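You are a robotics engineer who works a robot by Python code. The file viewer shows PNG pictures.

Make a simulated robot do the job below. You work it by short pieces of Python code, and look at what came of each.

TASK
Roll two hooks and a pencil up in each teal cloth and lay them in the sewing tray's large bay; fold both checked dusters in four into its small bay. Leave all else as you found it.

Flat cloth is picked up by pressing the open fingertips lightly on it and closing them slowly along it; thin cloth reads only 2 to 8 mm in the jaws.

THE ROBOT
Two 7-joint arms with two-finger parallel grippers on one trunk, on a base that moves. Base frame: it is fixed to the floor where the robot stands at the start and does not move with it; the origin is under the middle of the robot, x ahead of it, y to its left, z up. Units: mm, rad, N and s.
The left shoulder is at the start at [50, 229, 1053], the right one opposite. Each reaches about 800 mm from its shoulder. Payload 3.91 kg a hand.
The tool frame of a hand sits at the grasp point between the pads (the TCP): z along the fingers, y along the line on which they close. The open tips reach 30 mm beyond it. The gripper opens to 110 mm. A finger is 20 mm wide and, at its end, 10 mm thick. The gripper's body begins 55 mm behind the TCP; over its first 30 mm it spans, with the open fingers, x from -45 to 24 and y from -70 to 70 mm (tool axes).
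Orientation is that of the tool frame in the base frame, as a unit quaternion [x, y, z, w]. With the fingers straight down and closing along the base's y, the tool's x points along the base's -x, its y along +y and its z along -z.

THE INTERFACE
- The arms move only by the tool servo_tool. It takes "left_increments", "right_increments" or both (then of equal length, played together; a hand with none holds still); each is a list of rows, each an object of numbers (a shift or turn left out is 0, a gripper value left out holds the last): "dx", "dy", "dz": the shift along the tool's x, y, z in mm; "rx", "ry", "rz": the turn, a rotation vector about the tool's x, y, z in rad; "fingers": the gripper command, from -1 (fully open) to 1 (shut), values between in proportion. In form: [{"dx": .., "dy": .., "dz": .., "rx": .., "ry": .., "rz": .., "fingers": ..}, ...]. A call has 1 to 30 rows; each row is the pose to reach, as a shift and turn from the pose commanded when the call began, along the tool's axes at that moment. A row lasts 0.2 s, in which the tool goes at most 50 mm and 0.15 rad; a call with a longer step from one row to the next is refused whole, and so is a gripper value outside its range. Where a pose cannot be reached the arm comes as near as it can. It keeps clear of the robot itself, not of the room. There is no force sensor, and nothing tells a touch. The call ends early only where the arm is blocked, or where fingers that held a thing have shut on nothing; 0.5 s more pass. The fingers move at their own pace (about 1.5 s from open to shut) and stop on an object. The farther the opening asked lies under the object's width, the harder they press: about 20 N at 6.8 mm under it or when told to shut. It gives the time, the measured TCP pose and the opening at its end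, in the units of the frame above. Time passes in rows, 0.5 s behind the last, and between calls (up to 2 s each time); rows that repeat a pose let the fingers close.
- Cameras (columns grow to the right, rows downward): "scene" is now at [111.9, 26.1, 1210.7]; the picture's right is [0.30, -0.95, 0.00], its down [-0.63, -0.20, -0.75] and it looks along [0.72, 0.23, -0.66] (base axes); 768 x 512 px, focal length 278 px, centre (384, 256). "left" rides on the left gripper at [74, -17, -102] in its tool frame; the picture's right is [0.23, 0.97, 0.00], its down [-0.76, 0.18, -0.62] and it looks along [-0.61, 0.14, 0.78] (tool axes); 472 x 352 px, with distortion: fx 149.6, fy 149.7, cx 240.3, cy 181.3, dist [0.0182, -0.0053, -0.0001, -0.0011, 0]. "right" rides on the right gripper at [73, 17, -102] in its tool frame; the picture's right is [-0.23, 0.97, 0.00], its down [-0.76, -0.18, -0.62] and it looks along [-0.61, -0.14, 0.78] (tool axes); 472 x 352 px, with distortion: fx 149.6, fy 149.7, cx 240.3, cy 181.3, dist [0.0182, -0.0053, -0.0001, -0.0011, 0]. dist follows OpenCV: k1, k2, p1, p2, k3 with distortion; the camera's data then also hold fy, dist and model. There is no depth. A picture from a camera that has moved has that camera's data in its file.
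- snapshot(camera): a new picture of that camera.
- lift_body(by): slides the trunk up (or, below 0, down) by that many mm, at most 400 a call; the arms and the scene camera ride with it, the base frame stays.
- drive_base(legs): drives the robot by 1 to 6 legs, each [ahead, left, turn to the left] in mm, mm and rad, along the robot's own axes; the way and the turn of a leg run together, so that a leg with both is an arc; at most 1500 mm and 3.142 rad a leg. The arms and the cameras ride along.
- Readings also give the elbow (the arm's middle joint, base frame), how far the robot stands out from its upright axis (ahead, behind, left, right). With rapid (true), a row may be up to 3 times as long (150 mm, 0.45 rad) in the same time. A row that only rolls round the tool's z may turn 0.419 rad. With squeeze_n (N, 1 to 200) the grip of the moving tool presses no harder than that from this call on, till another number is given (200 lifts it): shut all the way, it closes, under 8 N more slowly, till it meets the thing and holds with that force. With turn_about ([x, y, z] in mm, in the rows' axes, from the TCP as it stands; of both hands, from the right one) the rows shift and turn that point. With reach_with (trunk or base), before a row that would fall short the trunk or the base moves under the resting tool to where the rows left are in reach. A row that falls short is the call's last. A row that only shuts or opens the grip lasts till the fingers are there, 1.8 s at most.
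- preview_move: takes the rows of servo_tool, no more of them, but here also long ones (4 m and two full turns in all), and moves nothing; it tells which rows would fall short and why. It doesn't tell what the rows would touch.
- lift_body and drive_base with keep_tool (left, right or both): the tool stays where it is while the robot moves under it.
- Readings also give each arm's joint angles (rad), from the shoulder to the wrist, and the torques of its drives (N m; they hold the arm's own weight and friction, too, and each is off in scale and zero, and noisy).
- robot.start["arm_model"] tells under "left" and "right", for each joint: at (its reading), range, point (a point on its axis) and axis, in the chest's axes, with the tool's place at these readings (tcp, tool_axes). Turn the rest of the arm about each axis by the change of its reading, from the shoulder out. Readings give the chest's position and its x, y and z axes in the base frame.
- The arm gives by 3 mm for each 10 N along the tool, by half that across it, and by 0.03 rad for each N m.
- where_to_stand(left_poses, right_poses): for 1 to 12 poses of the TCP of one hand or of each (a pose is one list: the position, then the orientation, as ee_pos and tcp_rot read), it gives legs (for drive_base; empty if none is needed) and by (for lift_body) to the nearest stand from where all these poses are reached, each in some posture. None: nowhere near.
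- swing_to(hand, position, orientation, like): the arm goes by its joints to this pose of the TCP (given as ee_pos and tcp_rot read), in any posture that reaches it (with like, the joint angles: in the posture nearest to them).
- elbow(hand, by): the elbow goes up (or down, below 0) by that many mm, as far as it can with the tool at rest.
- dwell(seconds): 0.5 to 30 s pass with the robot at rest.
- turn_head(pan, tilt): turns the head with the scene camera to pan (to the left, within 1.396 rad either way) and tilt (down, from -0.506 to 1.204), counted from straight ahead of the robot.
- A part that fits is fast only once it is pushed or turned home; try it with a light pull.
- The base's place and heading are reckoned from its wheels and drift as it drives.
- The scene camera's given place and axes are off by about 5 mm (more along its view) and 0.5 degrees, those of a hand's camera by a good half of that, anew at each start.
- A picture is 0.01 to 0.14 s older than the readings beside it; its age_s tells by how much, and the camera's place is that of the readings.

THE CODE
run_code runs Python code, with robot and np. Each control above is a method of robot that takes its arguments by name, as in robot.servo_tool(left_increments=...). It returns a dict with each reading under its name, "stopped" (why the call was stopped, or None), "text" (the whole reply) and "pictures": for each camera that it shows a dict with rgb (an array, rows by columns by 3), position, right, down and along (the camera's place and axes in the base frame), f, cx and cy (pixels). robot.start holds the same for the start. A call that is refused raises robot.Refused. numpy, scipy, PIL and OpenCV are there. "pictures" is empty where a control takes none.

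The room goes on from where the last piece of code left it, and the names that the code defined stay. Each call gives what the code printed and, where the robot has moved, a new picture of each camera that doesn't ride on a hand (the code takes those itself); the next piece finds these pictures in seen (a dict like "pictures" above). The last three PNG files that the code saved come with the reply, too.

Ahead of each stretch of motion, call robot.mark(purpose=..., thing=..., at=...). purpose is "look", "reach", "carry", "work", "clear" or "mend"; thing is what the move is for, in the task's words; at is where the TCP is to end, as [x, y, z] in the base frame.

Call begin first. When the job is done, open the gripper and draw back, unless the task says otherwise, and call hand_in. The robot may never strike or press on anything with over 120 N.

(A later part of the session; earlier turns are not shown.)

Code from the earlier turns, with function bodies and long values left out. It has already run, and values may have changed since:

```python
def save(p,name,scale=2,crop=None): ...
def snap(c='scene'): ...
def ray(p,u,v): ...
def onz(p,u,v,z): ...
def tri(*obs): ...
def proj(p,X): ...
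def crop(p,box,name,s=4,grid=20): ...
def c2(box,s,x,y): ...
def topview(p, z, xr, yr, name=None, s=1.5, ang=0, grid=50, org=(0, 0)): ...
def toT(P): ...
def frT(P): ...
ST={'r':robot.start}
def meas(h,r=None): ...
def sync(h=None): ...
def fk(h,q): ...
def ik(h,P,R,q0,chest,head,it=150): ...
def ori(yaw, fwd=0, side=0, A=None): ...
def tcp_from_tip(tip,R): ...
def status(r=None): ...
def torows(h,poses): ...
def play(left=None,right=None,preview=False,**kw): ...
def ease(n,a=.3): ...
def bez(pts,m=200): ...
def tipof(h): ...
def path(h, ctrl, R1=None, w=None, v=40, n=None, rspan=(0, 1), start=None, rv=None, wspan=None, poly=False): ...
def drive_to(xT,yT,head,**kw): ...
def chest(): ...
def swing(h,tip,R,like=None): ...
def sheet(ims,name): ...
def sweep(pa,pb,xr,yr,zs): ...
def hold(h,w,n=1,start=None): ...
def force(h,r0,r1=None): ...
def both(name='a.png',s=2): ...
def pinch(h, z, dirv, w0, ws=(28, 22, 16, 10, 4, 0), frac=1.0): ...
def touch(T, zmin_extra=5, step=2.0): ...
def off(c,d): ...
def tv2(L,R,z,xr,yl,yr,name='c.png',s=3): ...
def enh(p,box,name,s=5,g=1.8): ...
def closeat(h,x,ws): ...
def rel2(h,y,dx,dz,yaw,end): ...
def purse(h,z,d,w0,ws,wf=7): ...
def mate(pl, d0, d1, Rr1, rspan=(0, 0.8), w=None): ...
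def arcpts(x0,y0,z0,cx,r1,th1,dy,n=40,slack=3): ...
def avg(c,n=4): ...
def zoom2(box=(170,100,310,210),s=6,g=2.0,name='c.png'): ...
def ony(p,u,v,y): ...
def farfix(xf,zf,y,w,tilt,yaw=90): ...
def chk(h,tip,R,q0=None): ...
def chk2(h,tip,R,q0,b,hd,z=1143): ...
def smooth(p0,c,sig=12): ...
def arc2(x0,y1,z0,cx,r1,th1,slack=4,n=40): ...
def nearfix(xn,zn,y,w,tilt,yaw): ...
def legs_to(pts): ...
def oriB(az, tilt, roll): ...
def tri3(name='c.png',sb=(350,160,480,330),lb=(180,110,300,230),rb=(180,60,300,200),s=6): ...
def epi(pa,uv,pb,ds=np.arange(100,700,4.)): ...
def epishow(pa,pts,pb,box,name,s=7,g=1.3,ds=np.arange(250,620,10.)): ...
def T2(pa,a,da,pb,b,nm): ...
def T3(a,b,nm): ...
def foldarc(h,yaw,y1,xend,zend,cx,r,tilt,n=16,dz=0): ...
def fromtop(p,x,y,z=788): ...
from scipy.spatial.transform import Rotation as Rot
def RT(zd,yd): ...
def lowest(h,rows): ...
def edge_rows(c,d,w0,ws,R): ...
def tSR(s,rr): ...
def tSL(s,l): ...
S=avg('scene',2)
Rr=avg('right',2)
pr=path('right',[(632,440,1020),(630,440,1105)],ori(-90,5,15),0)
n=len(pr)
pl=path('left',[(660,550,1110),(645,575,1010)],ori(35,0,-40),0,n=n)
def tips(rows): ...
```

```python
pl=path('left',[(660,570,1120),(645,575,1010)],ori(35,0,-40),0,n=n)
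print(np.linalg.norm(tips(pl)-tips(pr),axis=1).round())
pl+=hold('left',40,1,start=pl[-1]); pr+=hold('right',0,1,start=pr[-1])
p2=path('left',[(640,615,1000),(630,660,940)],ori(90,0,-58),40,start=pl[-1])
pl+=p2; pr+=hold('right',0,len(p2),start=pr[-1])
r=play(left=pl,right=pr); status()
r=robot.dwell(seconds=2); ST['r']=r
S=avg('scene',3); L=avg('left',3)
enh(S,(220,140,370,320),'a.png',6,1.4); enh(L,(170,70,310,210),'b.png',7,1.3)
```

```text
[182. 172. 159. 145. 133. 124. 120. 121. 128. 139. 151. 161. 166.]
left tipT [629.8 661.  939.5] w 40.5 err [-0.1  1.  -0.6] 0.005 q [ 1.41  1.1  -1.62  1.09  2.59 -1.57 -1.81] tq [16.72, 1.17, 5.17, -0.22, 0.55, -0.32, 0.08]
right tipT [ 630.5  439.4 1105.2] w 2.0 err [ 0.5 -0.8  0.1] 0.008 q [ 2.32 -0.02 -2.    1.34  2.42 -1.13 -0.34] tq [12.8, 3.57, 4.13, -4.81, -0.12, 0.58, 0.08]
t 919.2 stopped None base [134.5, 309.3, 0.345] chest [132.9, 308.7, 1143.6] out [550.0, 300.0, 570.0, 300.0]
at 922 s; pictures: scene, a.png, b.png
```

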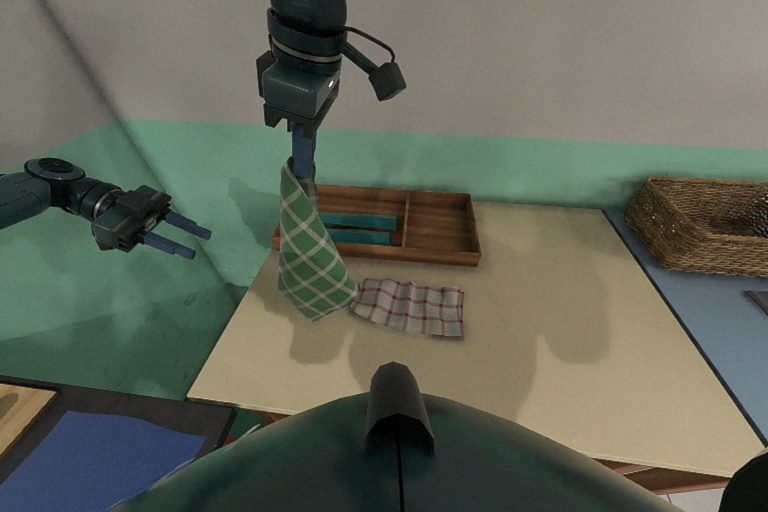

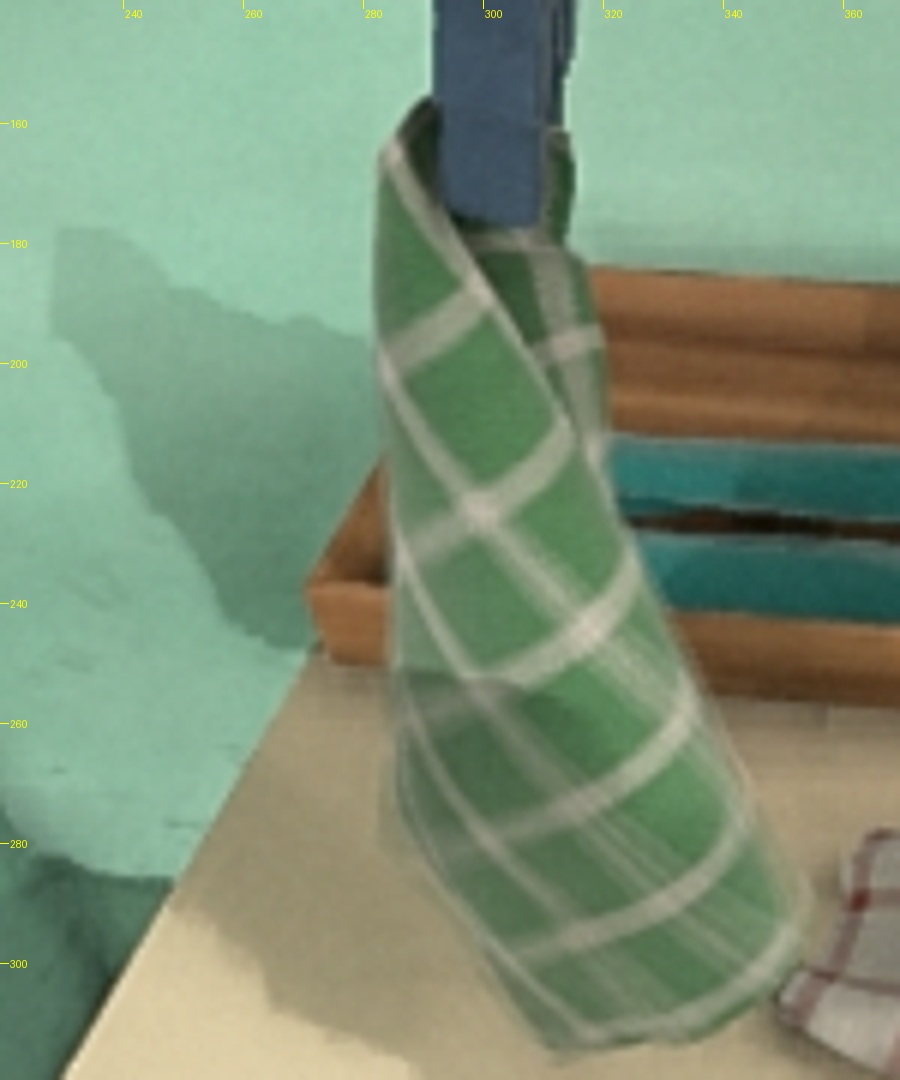

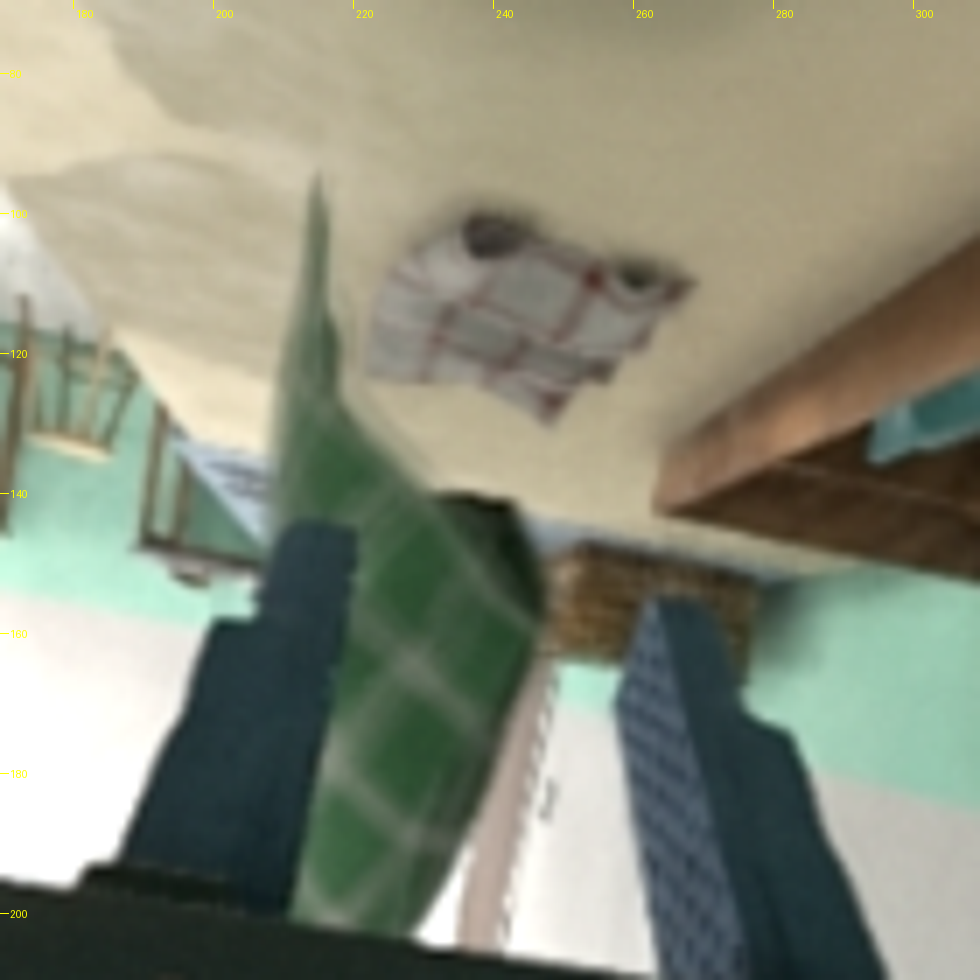

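```python
S=avg('scene',3); L=avg('left',3); Rr=avg('right',3)
enh(S,(250,140,380,330),'a.png',6,1.4); enh(L,(170,70,310,210),'b.png',7,1.3); enh(Rr,(140,0,340,220),'c.png',5,1.3)
print(toT(Rr['position']).round())
```

```text
[ 604.  334. 1212.]
at 925 s; pictures: a.png, b.png, c.png
```

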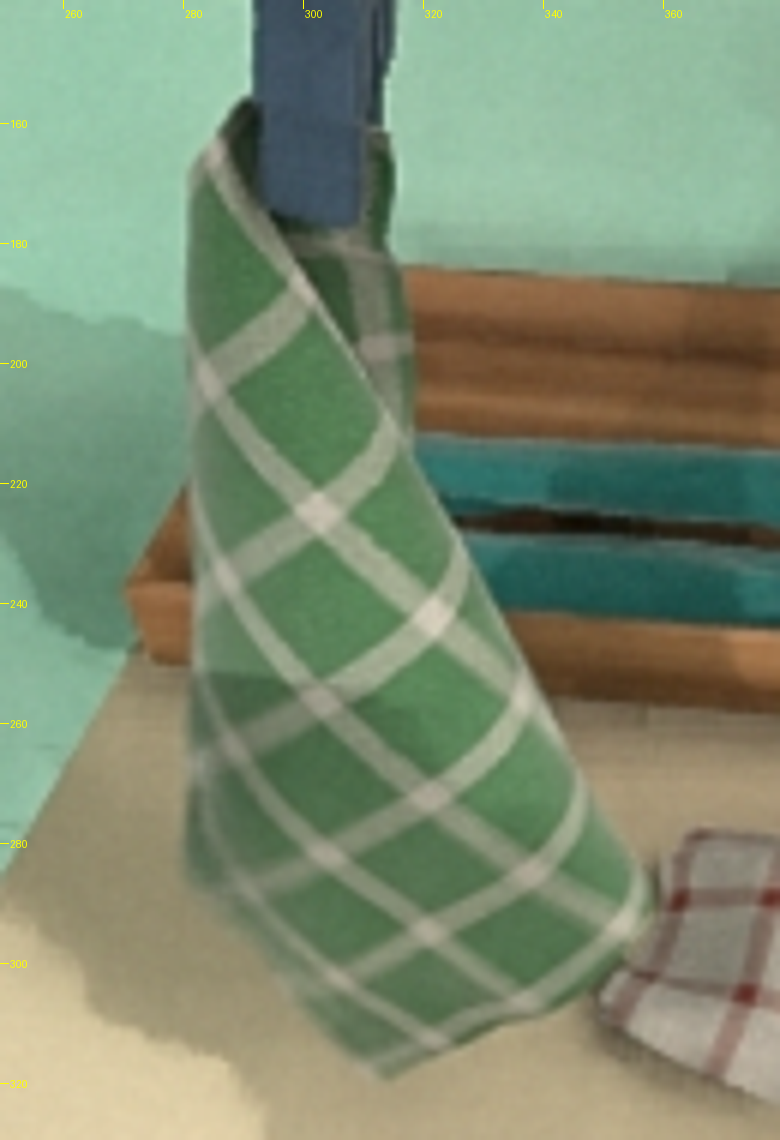

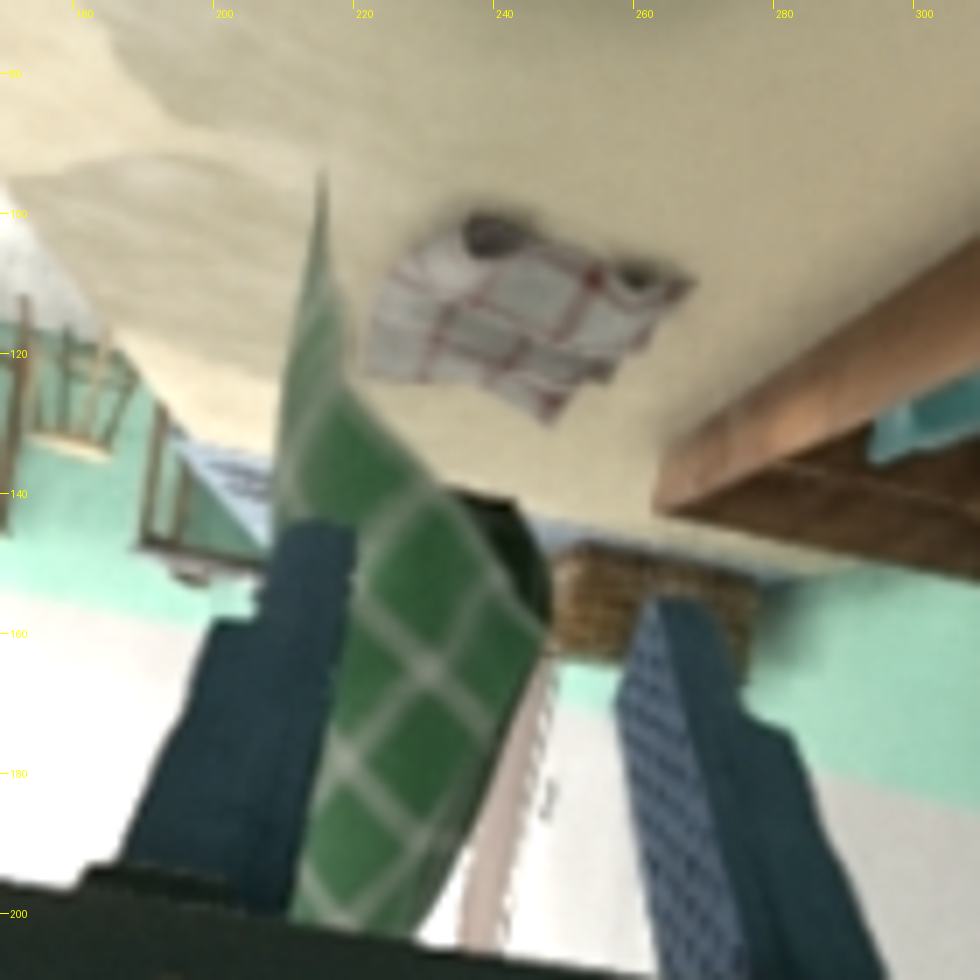

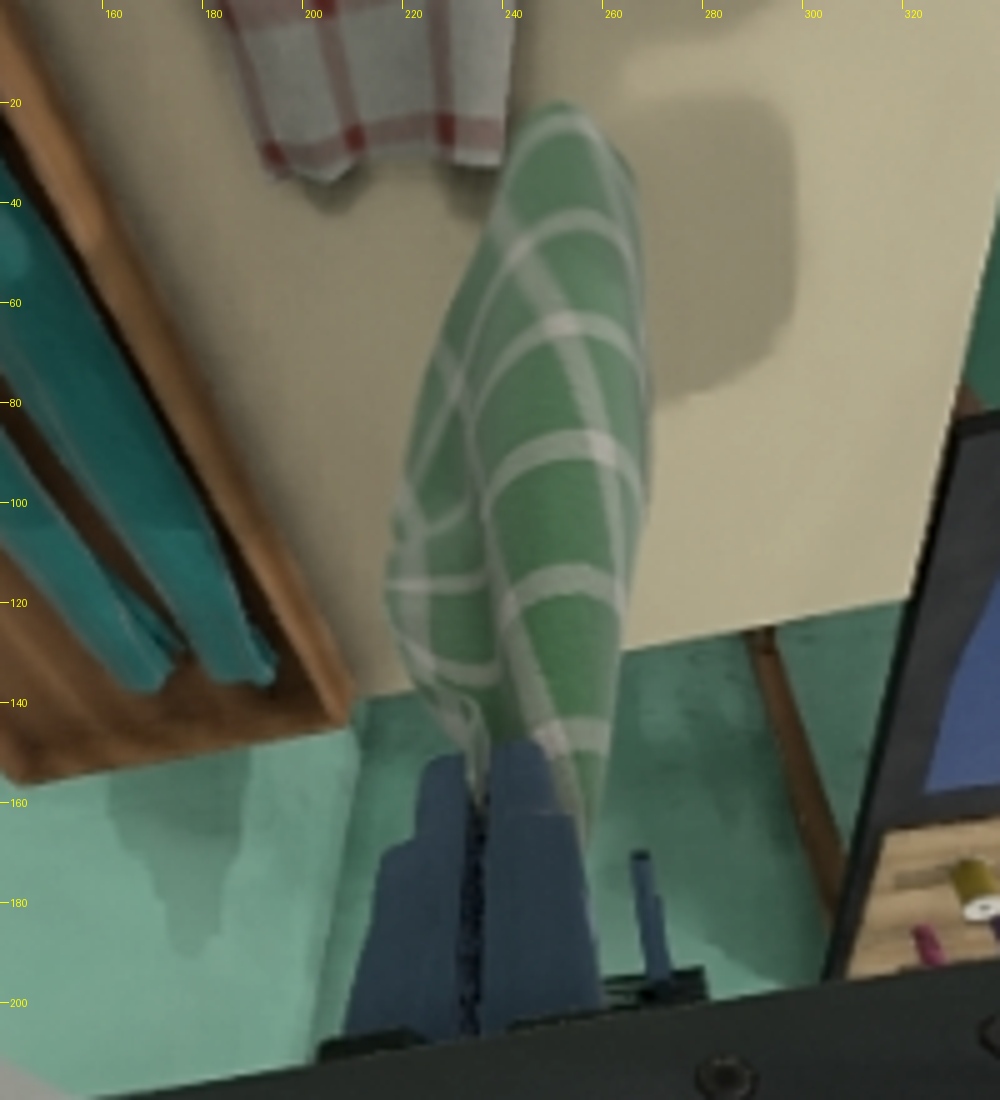

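```python
enh(Rr,(205,10,275,150),'c.png',8,1.6)
epishow(Rr,[(219,102),(222,98),(231,78),(251,20)],L,(200,110,270,210),'a.png',s=10,ds=np.arange(250.,400,10))
epishow(Rr,[(219,102),(231,78),(251,20),(237,102),(240,120)],S,(270,170,370,330),'b.png',s=6,ds=np.arange(150.,400,10))
```

```text
at 925 s; pictures: c.png, a.png, b.png
```

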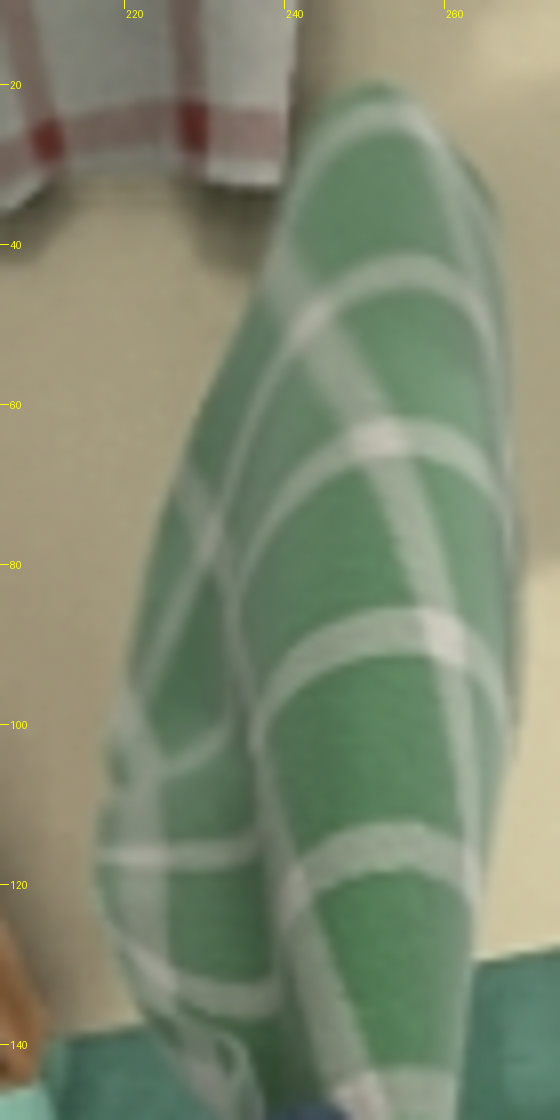

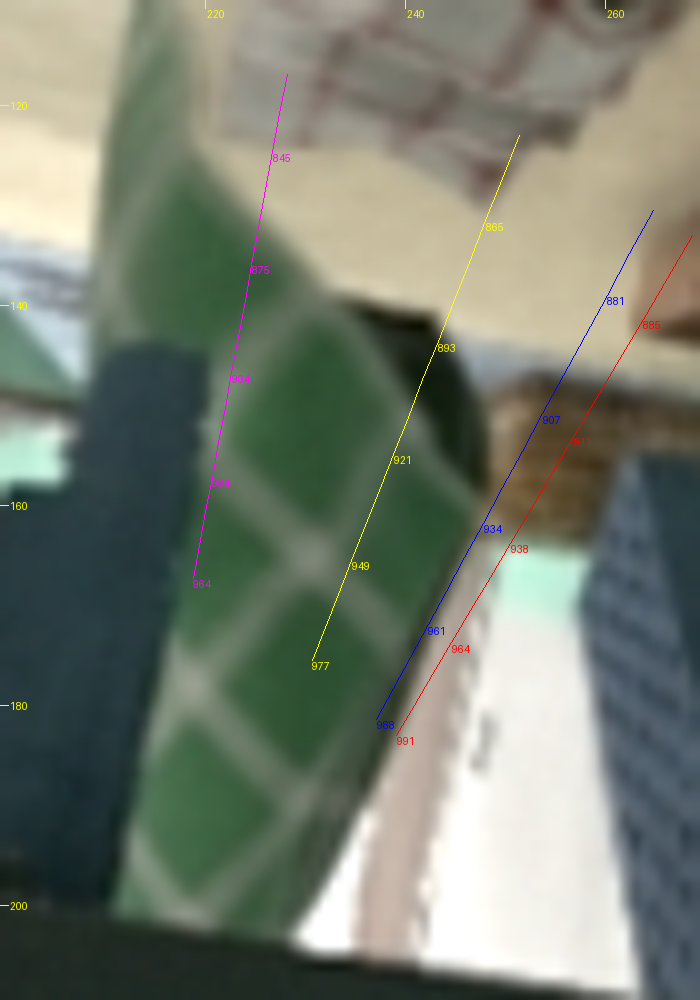

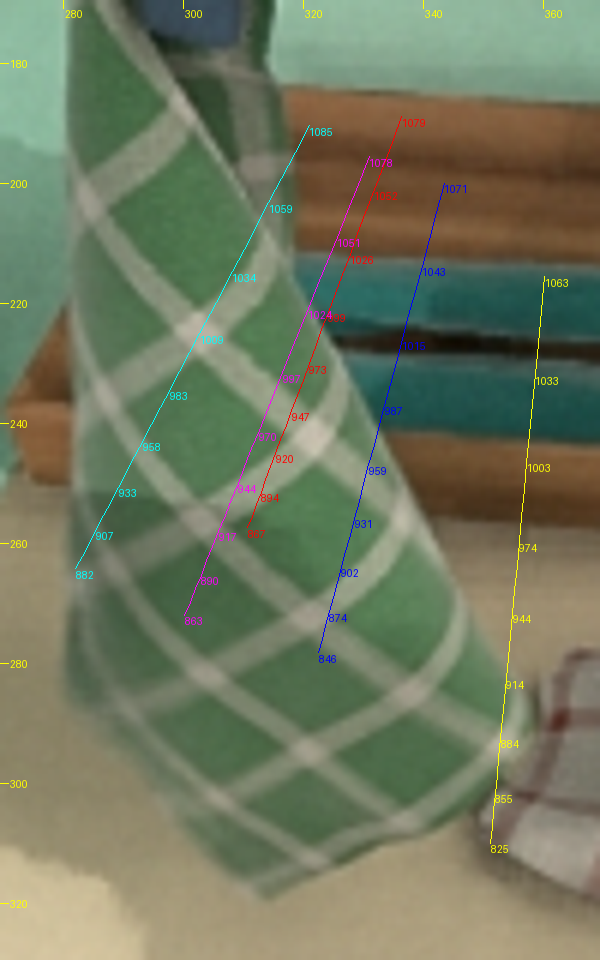

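```python
robot.mark(purpose='work',thing='green checked duster',at=frT([600,290,1160]).round().tolist())
pr=path('right',[(615,350,1135),(600,270,1140)],ori(-90,5,-48),0,n=14)
pl=path('left',[(620,540,950)],None,40,n=14)
print(play(left=pl,right=pr,preview=True)['text'])
r=play(left=pl,right=pr); status()
r=robot.dwell(seconds=2); ST['r']=r
S=avg('scene',2); L=avg('left',2); Rr=avg('right',2)
enh(S,(340,100,500,320),'a.png',5,1.4); enh(L,(170,70,310,210),'b.png',7,1.3); enh(Rr,(140,60,340,260),'c.png',5,1.3)
```

```text
every row is in reach
every row is in reach
left tipT [619.6 540.2 949.9] w 40.5 err [-0.3  0.2 -0.1] 0.004 q [ 1.44  1.13 -1.63  1.55  2.56 -1.23 -1.57] tq [15.29, 1.19, 5.93, 0.3, 0.61, 0.0, 0.03]
right tipT [ 600.4  269.3 1140.1] w 2.0 err [ 0.4 -0.7  0.1] 0.004 q [ 2.44 -0.26 -2.21  1.27  2.31 -2.   -0.41] tq [11.78, 5.63, 2.09, -4.47, -0.38, -0.27, 0.09]
t 928.4 stopped None base [134.5, 309.3, 0.345] chest [133.0, 308.6, 1143.6] out [520.0, 300.0, 560.0, 300.0]
at 931 s; pictures: scene, a.png, b.png, c.png
```

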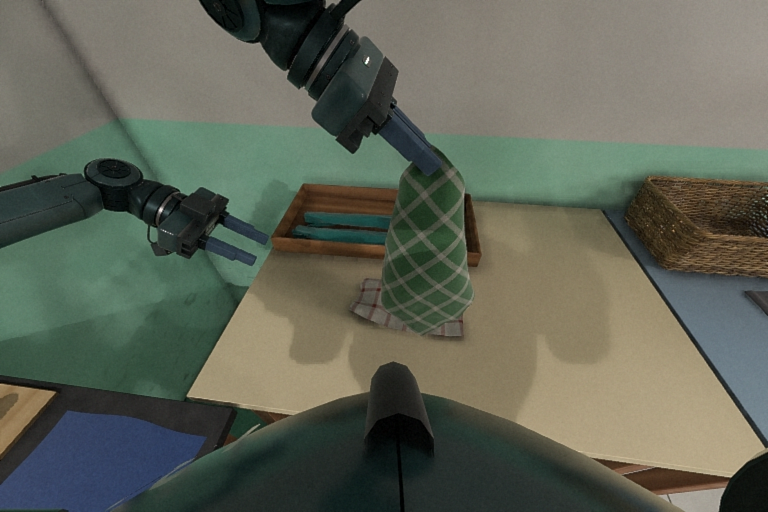

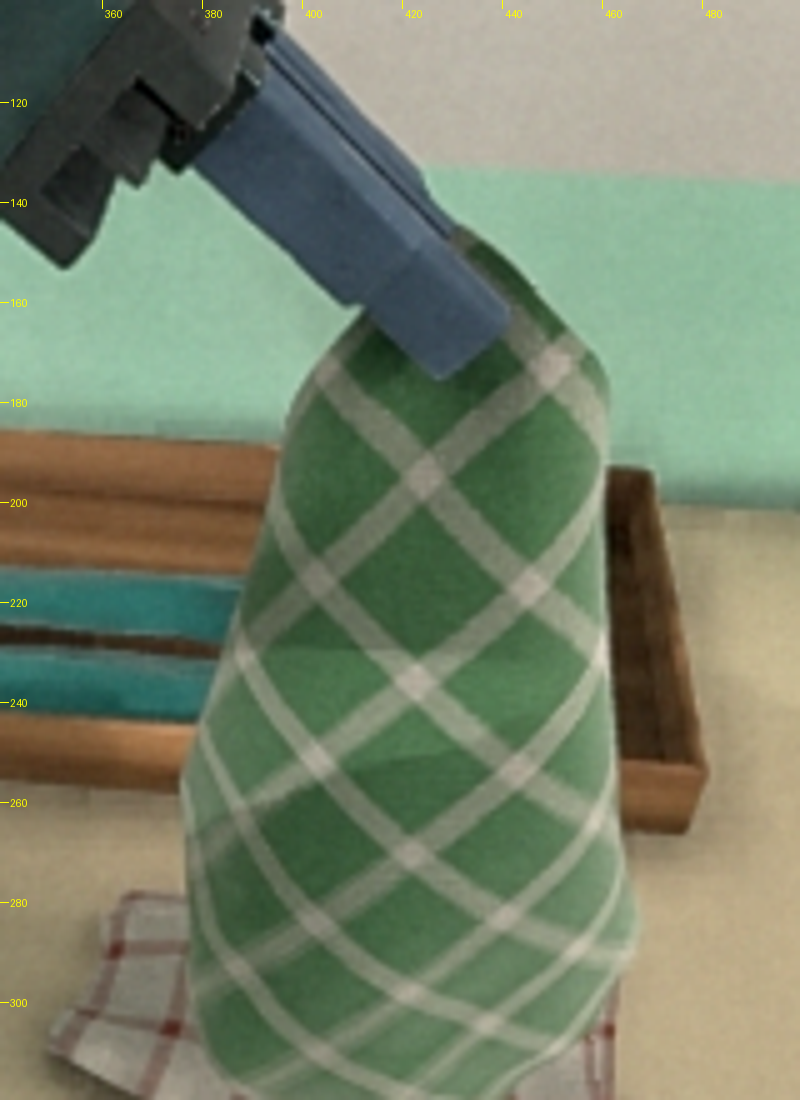

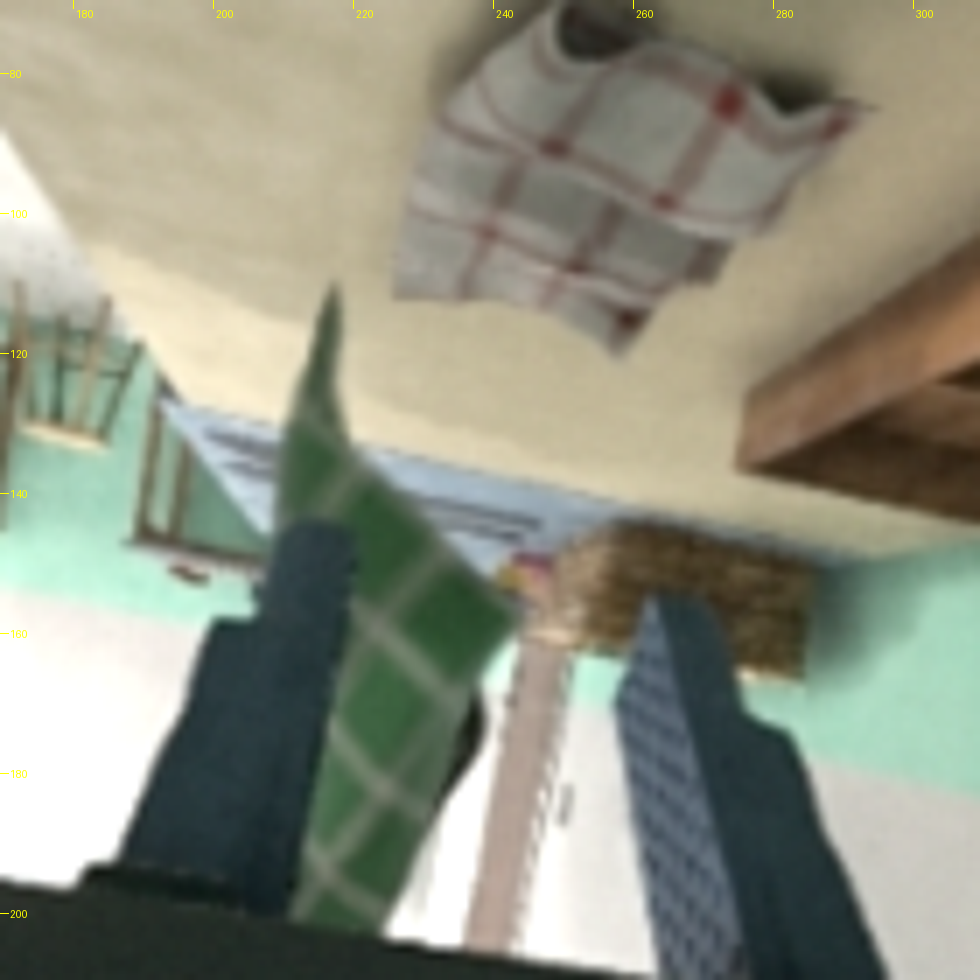

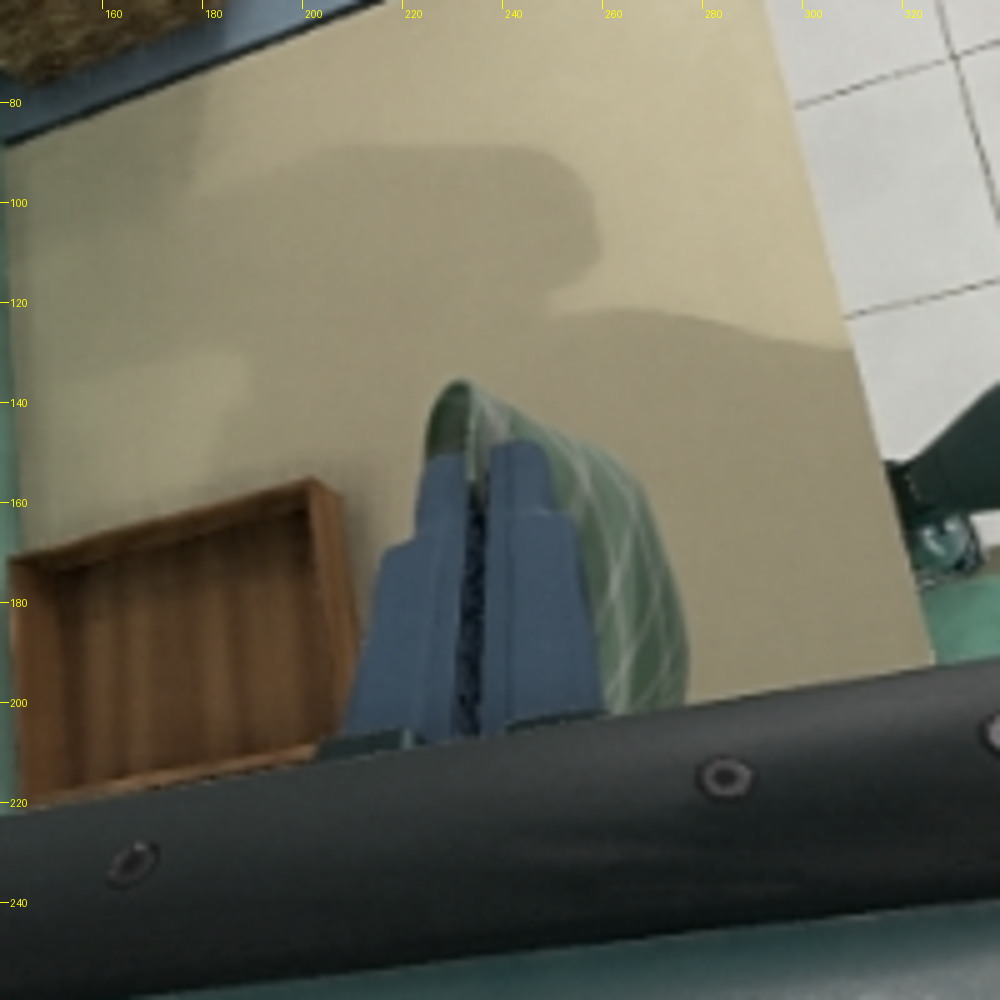

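```python
pr=path('right',[(650,320,1140),(690,400,1135)],ori(5,48,0),0,n=20)
pl=path('left',[(630,580,950)],None,40,n=20)
print(play(left=pl,right=pr,preview=True)['text'])
r=play(left=pl,right=pr); status()
r=robot.dwell(seconds=2); ST['r']=r
S=avg('scene',2); L=avg('left',2)
enh(S,(260,110,400,310),'a.png',6,1.4); enh(L,(170,70,310,210),'b.png',7,1.3)
```

```text
every row is in reach
every row is in reach
left tipT [629.6 580.3 950.3] w 40.5 err [-0.3  0.3  0.3] 0.003 q [ 1.45  1.12 -1.65  1.4   2.59 -1.34 -1.65] tq [14.93, 0.86, 6.24, -0.33, 0.65, -0.21, 0.07]
right tipT [ 690.8  399.6 1134.8] w 2.0 err [ 0.7 -0.5 -0.3] 0.006 q [ 2.41 -0.06 -1.97  1.61  1.57 -1.25 -1.47] tq [10.99, 4.44, 4.06, -4.47, -0.89, 0.25, -0.02]
t 937.7 stopped None base [134.5, 309.3, 0.345] chest [133.0, 308.5, 1143.1] out [540.0, 300.0, 560.0, 300.0]
at 940 s; pictures: scene, a.png, b.png
```

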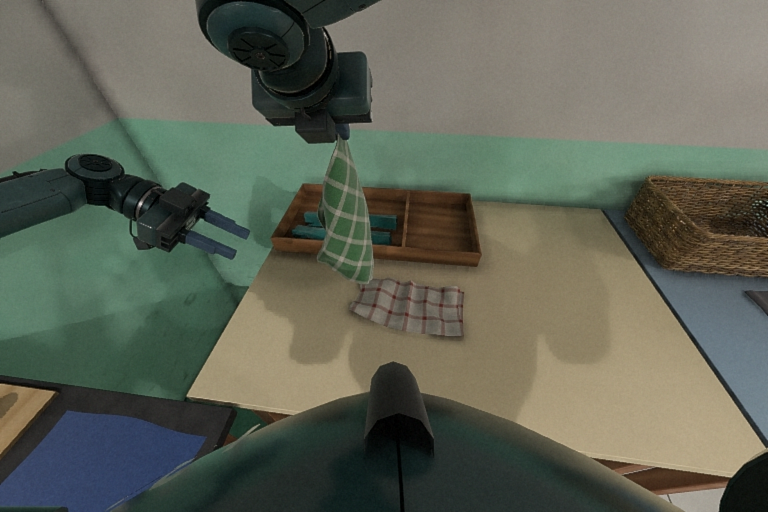

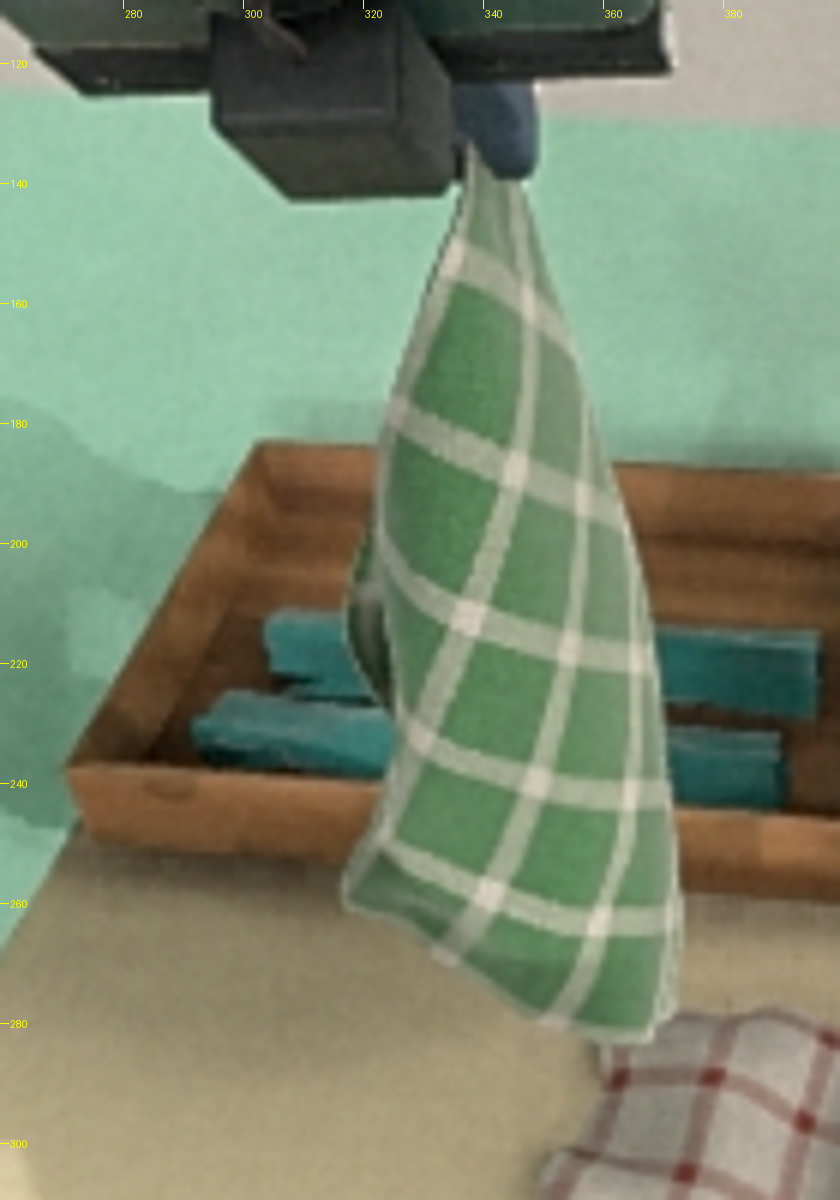

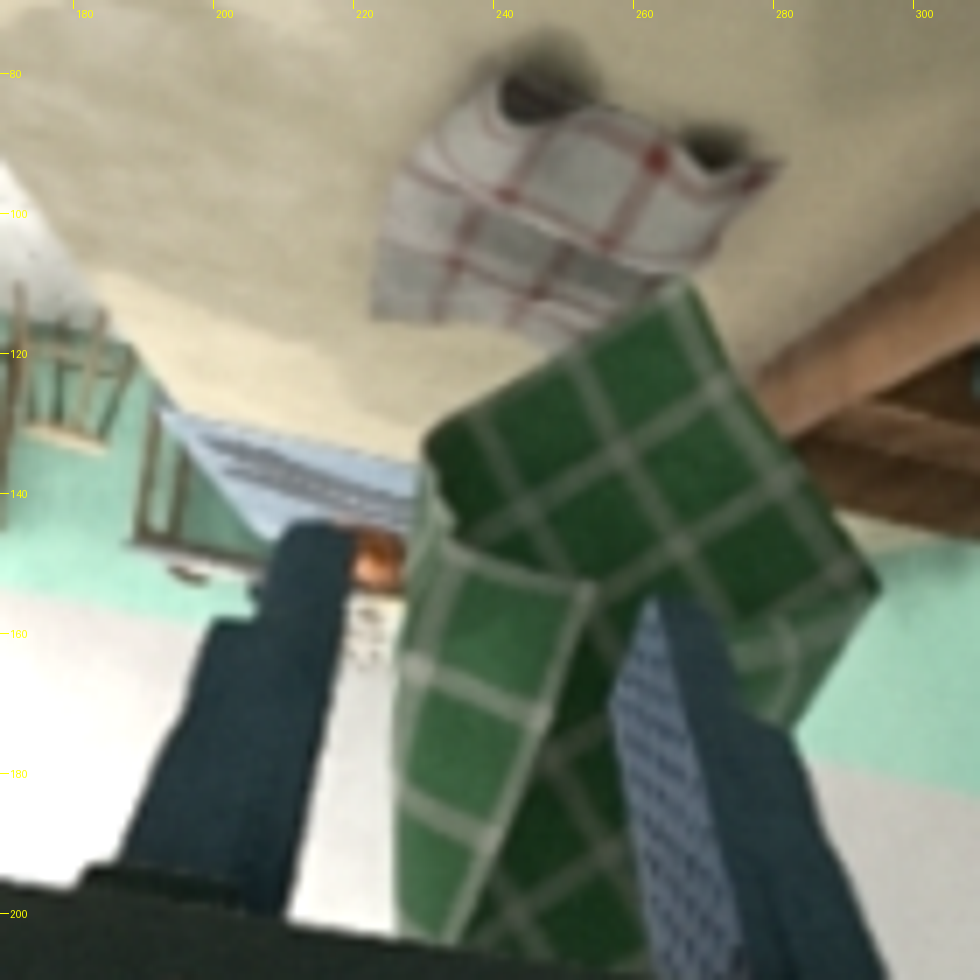

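```python
S=avg('scene',3); L=avg('left',3)
epishow(L,[(255,153),(246.5,172),(238.5,189),(235,147),(229,165),(272,164),(283,160),(295,153)],S,(290,170,390,300),'a.png',s=8,ds=np.arange(200.,360,10))
enh(L,(210,110,310,210),'b.png',9,1.3)
```

```text
at 940 s; pictures: a.png, b.png
```

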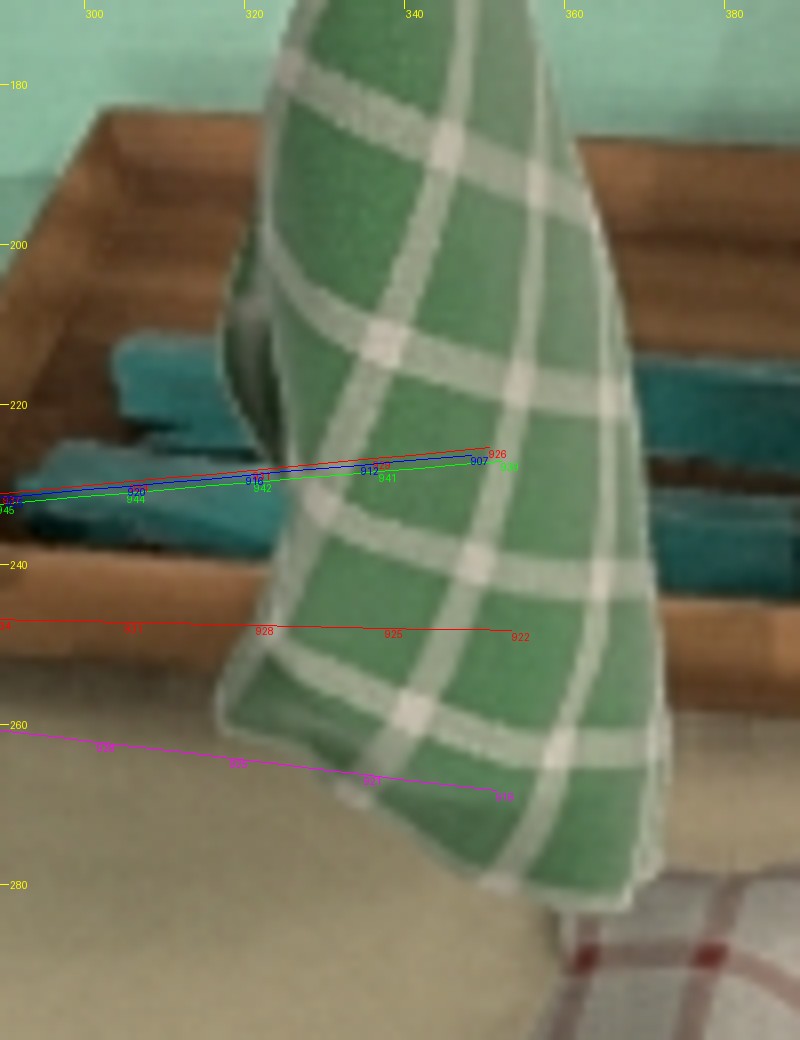

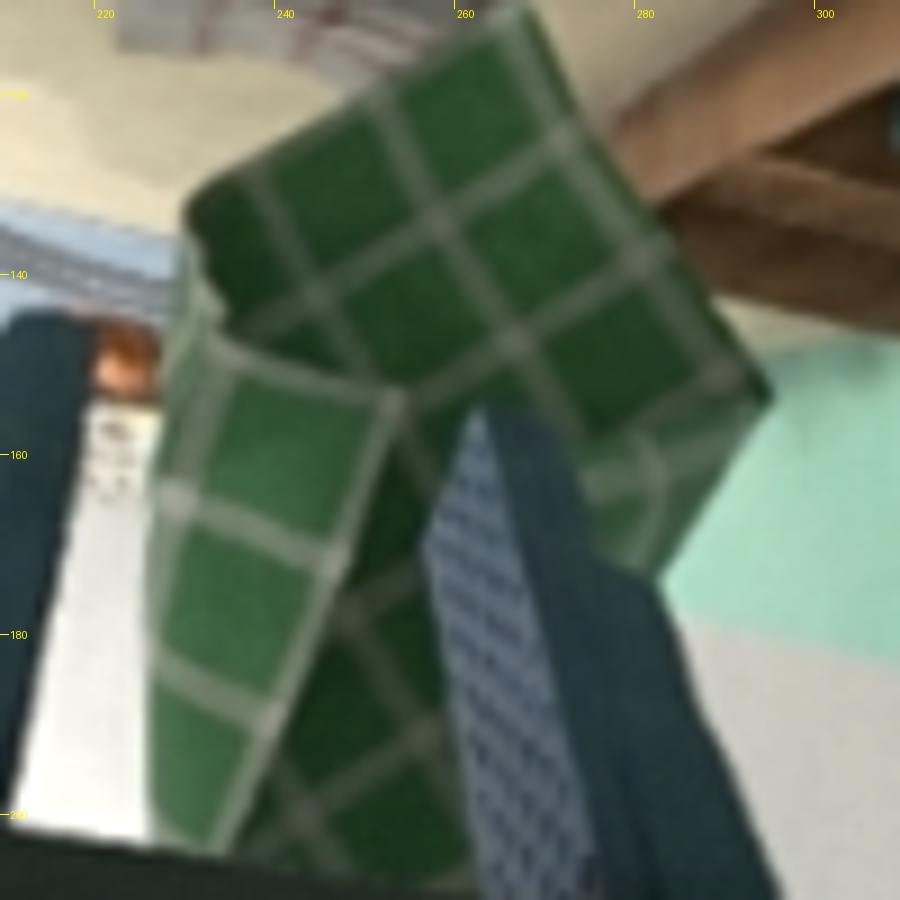

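```python
m1,_=tSL((317,258.5),(235,148)); m1b,_=tSL((323.5,250),(229,165)); m1c,_=tSL((330.5,234),(226.5,183))
print(m1,_,m1b,m1c)
def ray(p,u,v):
    o=np.array(p['position']); X=onz(p,u,v,o[2]+100) 
    d=X-o; d/=np.linalg.norm(d)
    if d@np.array(p['along'])<0: d=-d
    return toT(o),toT(o+d)-toT(o)
def ondist(p,u,v,M,dist):
    o,d=ray(p,u,v); b=d@(o-np.array(M)); c=np.sum((o-np.array(M))**2)-dist**2
    q=b*b-c
    if q<0: return ['closest',(o-d*b).round(),np.sqrt(c+dist**2-b*b).round()]
    return [(o+d*(-b+s*np.sqrt(q))).round() for s in(-1,1)]
print(ondist(L,253.5,154,m1,38)); print(ondist(L,246,172,m1b,38)); print(ondist(L,238.5,189,m1c,38))
print(tSL((317.5,215),(283,160)), tSL((322,226),(290,155)))
```

```text
[631.0, 450.0, 928.0] 1.8 [625.0, 431.0, 960.0] [627.0, 414.0, 998.0]
Traceback (most recent call last):
  File "code366", line 4, in ray
    o=np.array(p['position']); X=onz(p,u,v,o[2]+100)
                                 ~~~^^^^^^^^^^^^^^^^
  File "code5", line 12, in onz
    o,d=ray(p,u,v); return o+d*(z-o[2])/d[2]
        ~~~^^^^^^^
  File "code366", line 4, in ray
    o=np.array(p['position']); X=onz(p,u,v,o[2]+100)
                                 ~~~^^^^^^^^^^^^^^^^
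  File "code5", line 12, in onz
    o,d=ray(p,u,v); return o+d*(z-o[2])/d[2]
        ~~~^^^^^^^
RecursionError: maximum recursion depth exceeded
at 940 s; pictures: none, as the robot has not moved
```

```python
import cv2
def ray(p,u,v):
    fx=p['f']; fy=p.get('fy',fx)
    if p.get('dist') is not None:
        K=np.array([[fx,0,p['cx']],[0,fy,p['cy']],[0,0,1.]])
        x,y=cv2.undistortPoints(np.array([[[u,v]]],float),K,np.array(p['dist'],float))[0,0]
    else: x,y=(u-p['cx'])/fx,(v-p['cy'])/fy
    d=np.array(p['right'])*x+np.array(p['down'])*y+np.array(p['along']); 
    return np.array(p['position'],float),d/np.linalg.norm(d)
print(tSL((317,258.5),(235,148)))
for P_ in (L,S):
    o_,d_=ray(P_,100,60); print(proj(P_,o_+300*d_))
def ondist(p,u,v,M,dist):
    o,d=ray(p,u,v); d=toT(o+d)-toT(o); o=toT(o); b=d@(o-np.array(M)); c=np.sum((o-np.array(M))**2)-dist**2
    q=b*b-c
    if q<0: return ['closest',(o-d*b).round(),np.sqrt(c+dist**2-b*b).round()]
    return [(o+d*(-b+s*np.sqrt(q))).round() for s in(-1,1)]
print(ondist(L,253.5,154,m1,38)); print(ondist(L,246,172,m1b,38)); print(ondist(L,238.5,189,m1c,38))
print(tSL((317.5,215),(283,160)), tSL((322,226),(290,155)))
```

```text
([631.0, 450.0, 928.0], 1.0)
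[[100.00988371  60.0199383 ]]
[[99.96194653 59.9973224 ]]
[array([663., 470., 933.]), array([668., 442., 930.])]
[array([661., 442., 967.]), array([662., 433., 968.])]
[array([ 653.,  441., 1003.]), array([ 659.,  397., 1010.])]
([723.0, 473.0, 941.0], 10.1) ([729.0, 470.0, 921.0], 0.1)
at 940 s; pictures: none, as the robot has not moved
```

```python
pr=path('right',[(680,425,1135)],ori(85,0,45),0,n=18)
print(play(right=pr,preview=True)['text'])
```

```text
right hand would fall short: row 15, 16, 17, 18 (row 15: joint 7 at its end (1 is at the shoulder); short by 2.0 mm and 0.087 rad; another posture of the arm reaches the last pose; with reach_with the robot looks for a place from which the rows are in reach)
right hand would fall short: row 15, 16, 17, 18 (row 15: joint 7 at its end (1 is at the shoulder); short by 2.0 mm and 0.087 rad; another posture of the arm reaches the last pose; with reach_with the robot looks for a place from which the rows are in reach)
at 940 s; pictures: scene
```

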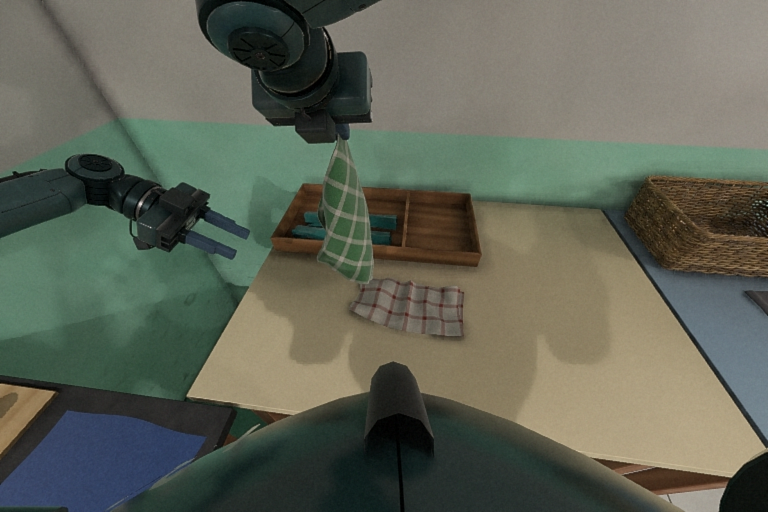

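```python
for a_ in (62,56,50):
    Rn=Rot.from_rotvec([0,0,np.radians(a_)])*ori(5,48,0)
    pr=path('right',[(655,440,1135)],Rn,0,n=14)
    t_=play(right=pr,preview=True)['text']
    if 'every' in t_: break
print(a_)
```

```text
every row is in reach
62
at 940 s; pictures: scene
```

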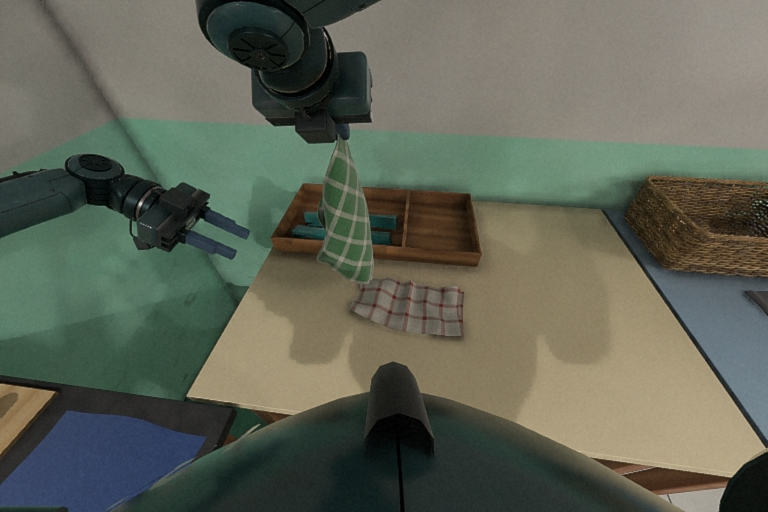

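```python
robot.mark(purpose='reach',thing='green checked duster',at=frT([596,470,945]).round().tolist())
pl=path('left',[(590,570,945)],ori(90,0,-75),36,n=14)
r=play(left=pl,right=pr); status()
r=robot.dwell(seconds=2); ST['r']=r
S=avg('scene',2); L=avg('left',2)
enh(S,(250,140,380,320),'a.png',6,1.4); enh(L,(180,70,310,210),'b.png',7,1.3)
```

```text
left tipT [589.8 570.9 944.6] w 36.5 err [-0.2  0.9 -0.4] 0.003 q [ 1.03  1.19 -1.3   1.44  2.75 -1.4  -1.79] tq [13.85, 5.45, 5.66, 1.97, 0.68, -0.25, 0.18]
right tipT [ 656.2  439.7 1135.5] w 2.0 err [ 1.1 -0.4  0.4] 0.004 q [ 2.18  0.33 -1.81  1.78  1.68 -0.69 -2.61] tq [12.28, 0.9, 6.89, -3.98, -0.27, 0.9, 0.04]
t 943.0 stopped None base [134.5, 309.3, 0.345] chest [132.9, 308.4, 1144.2] out [500.0, 300.0, 570.0, 370.0]
at 945 s; pictures: scene, a.png, b.png
```

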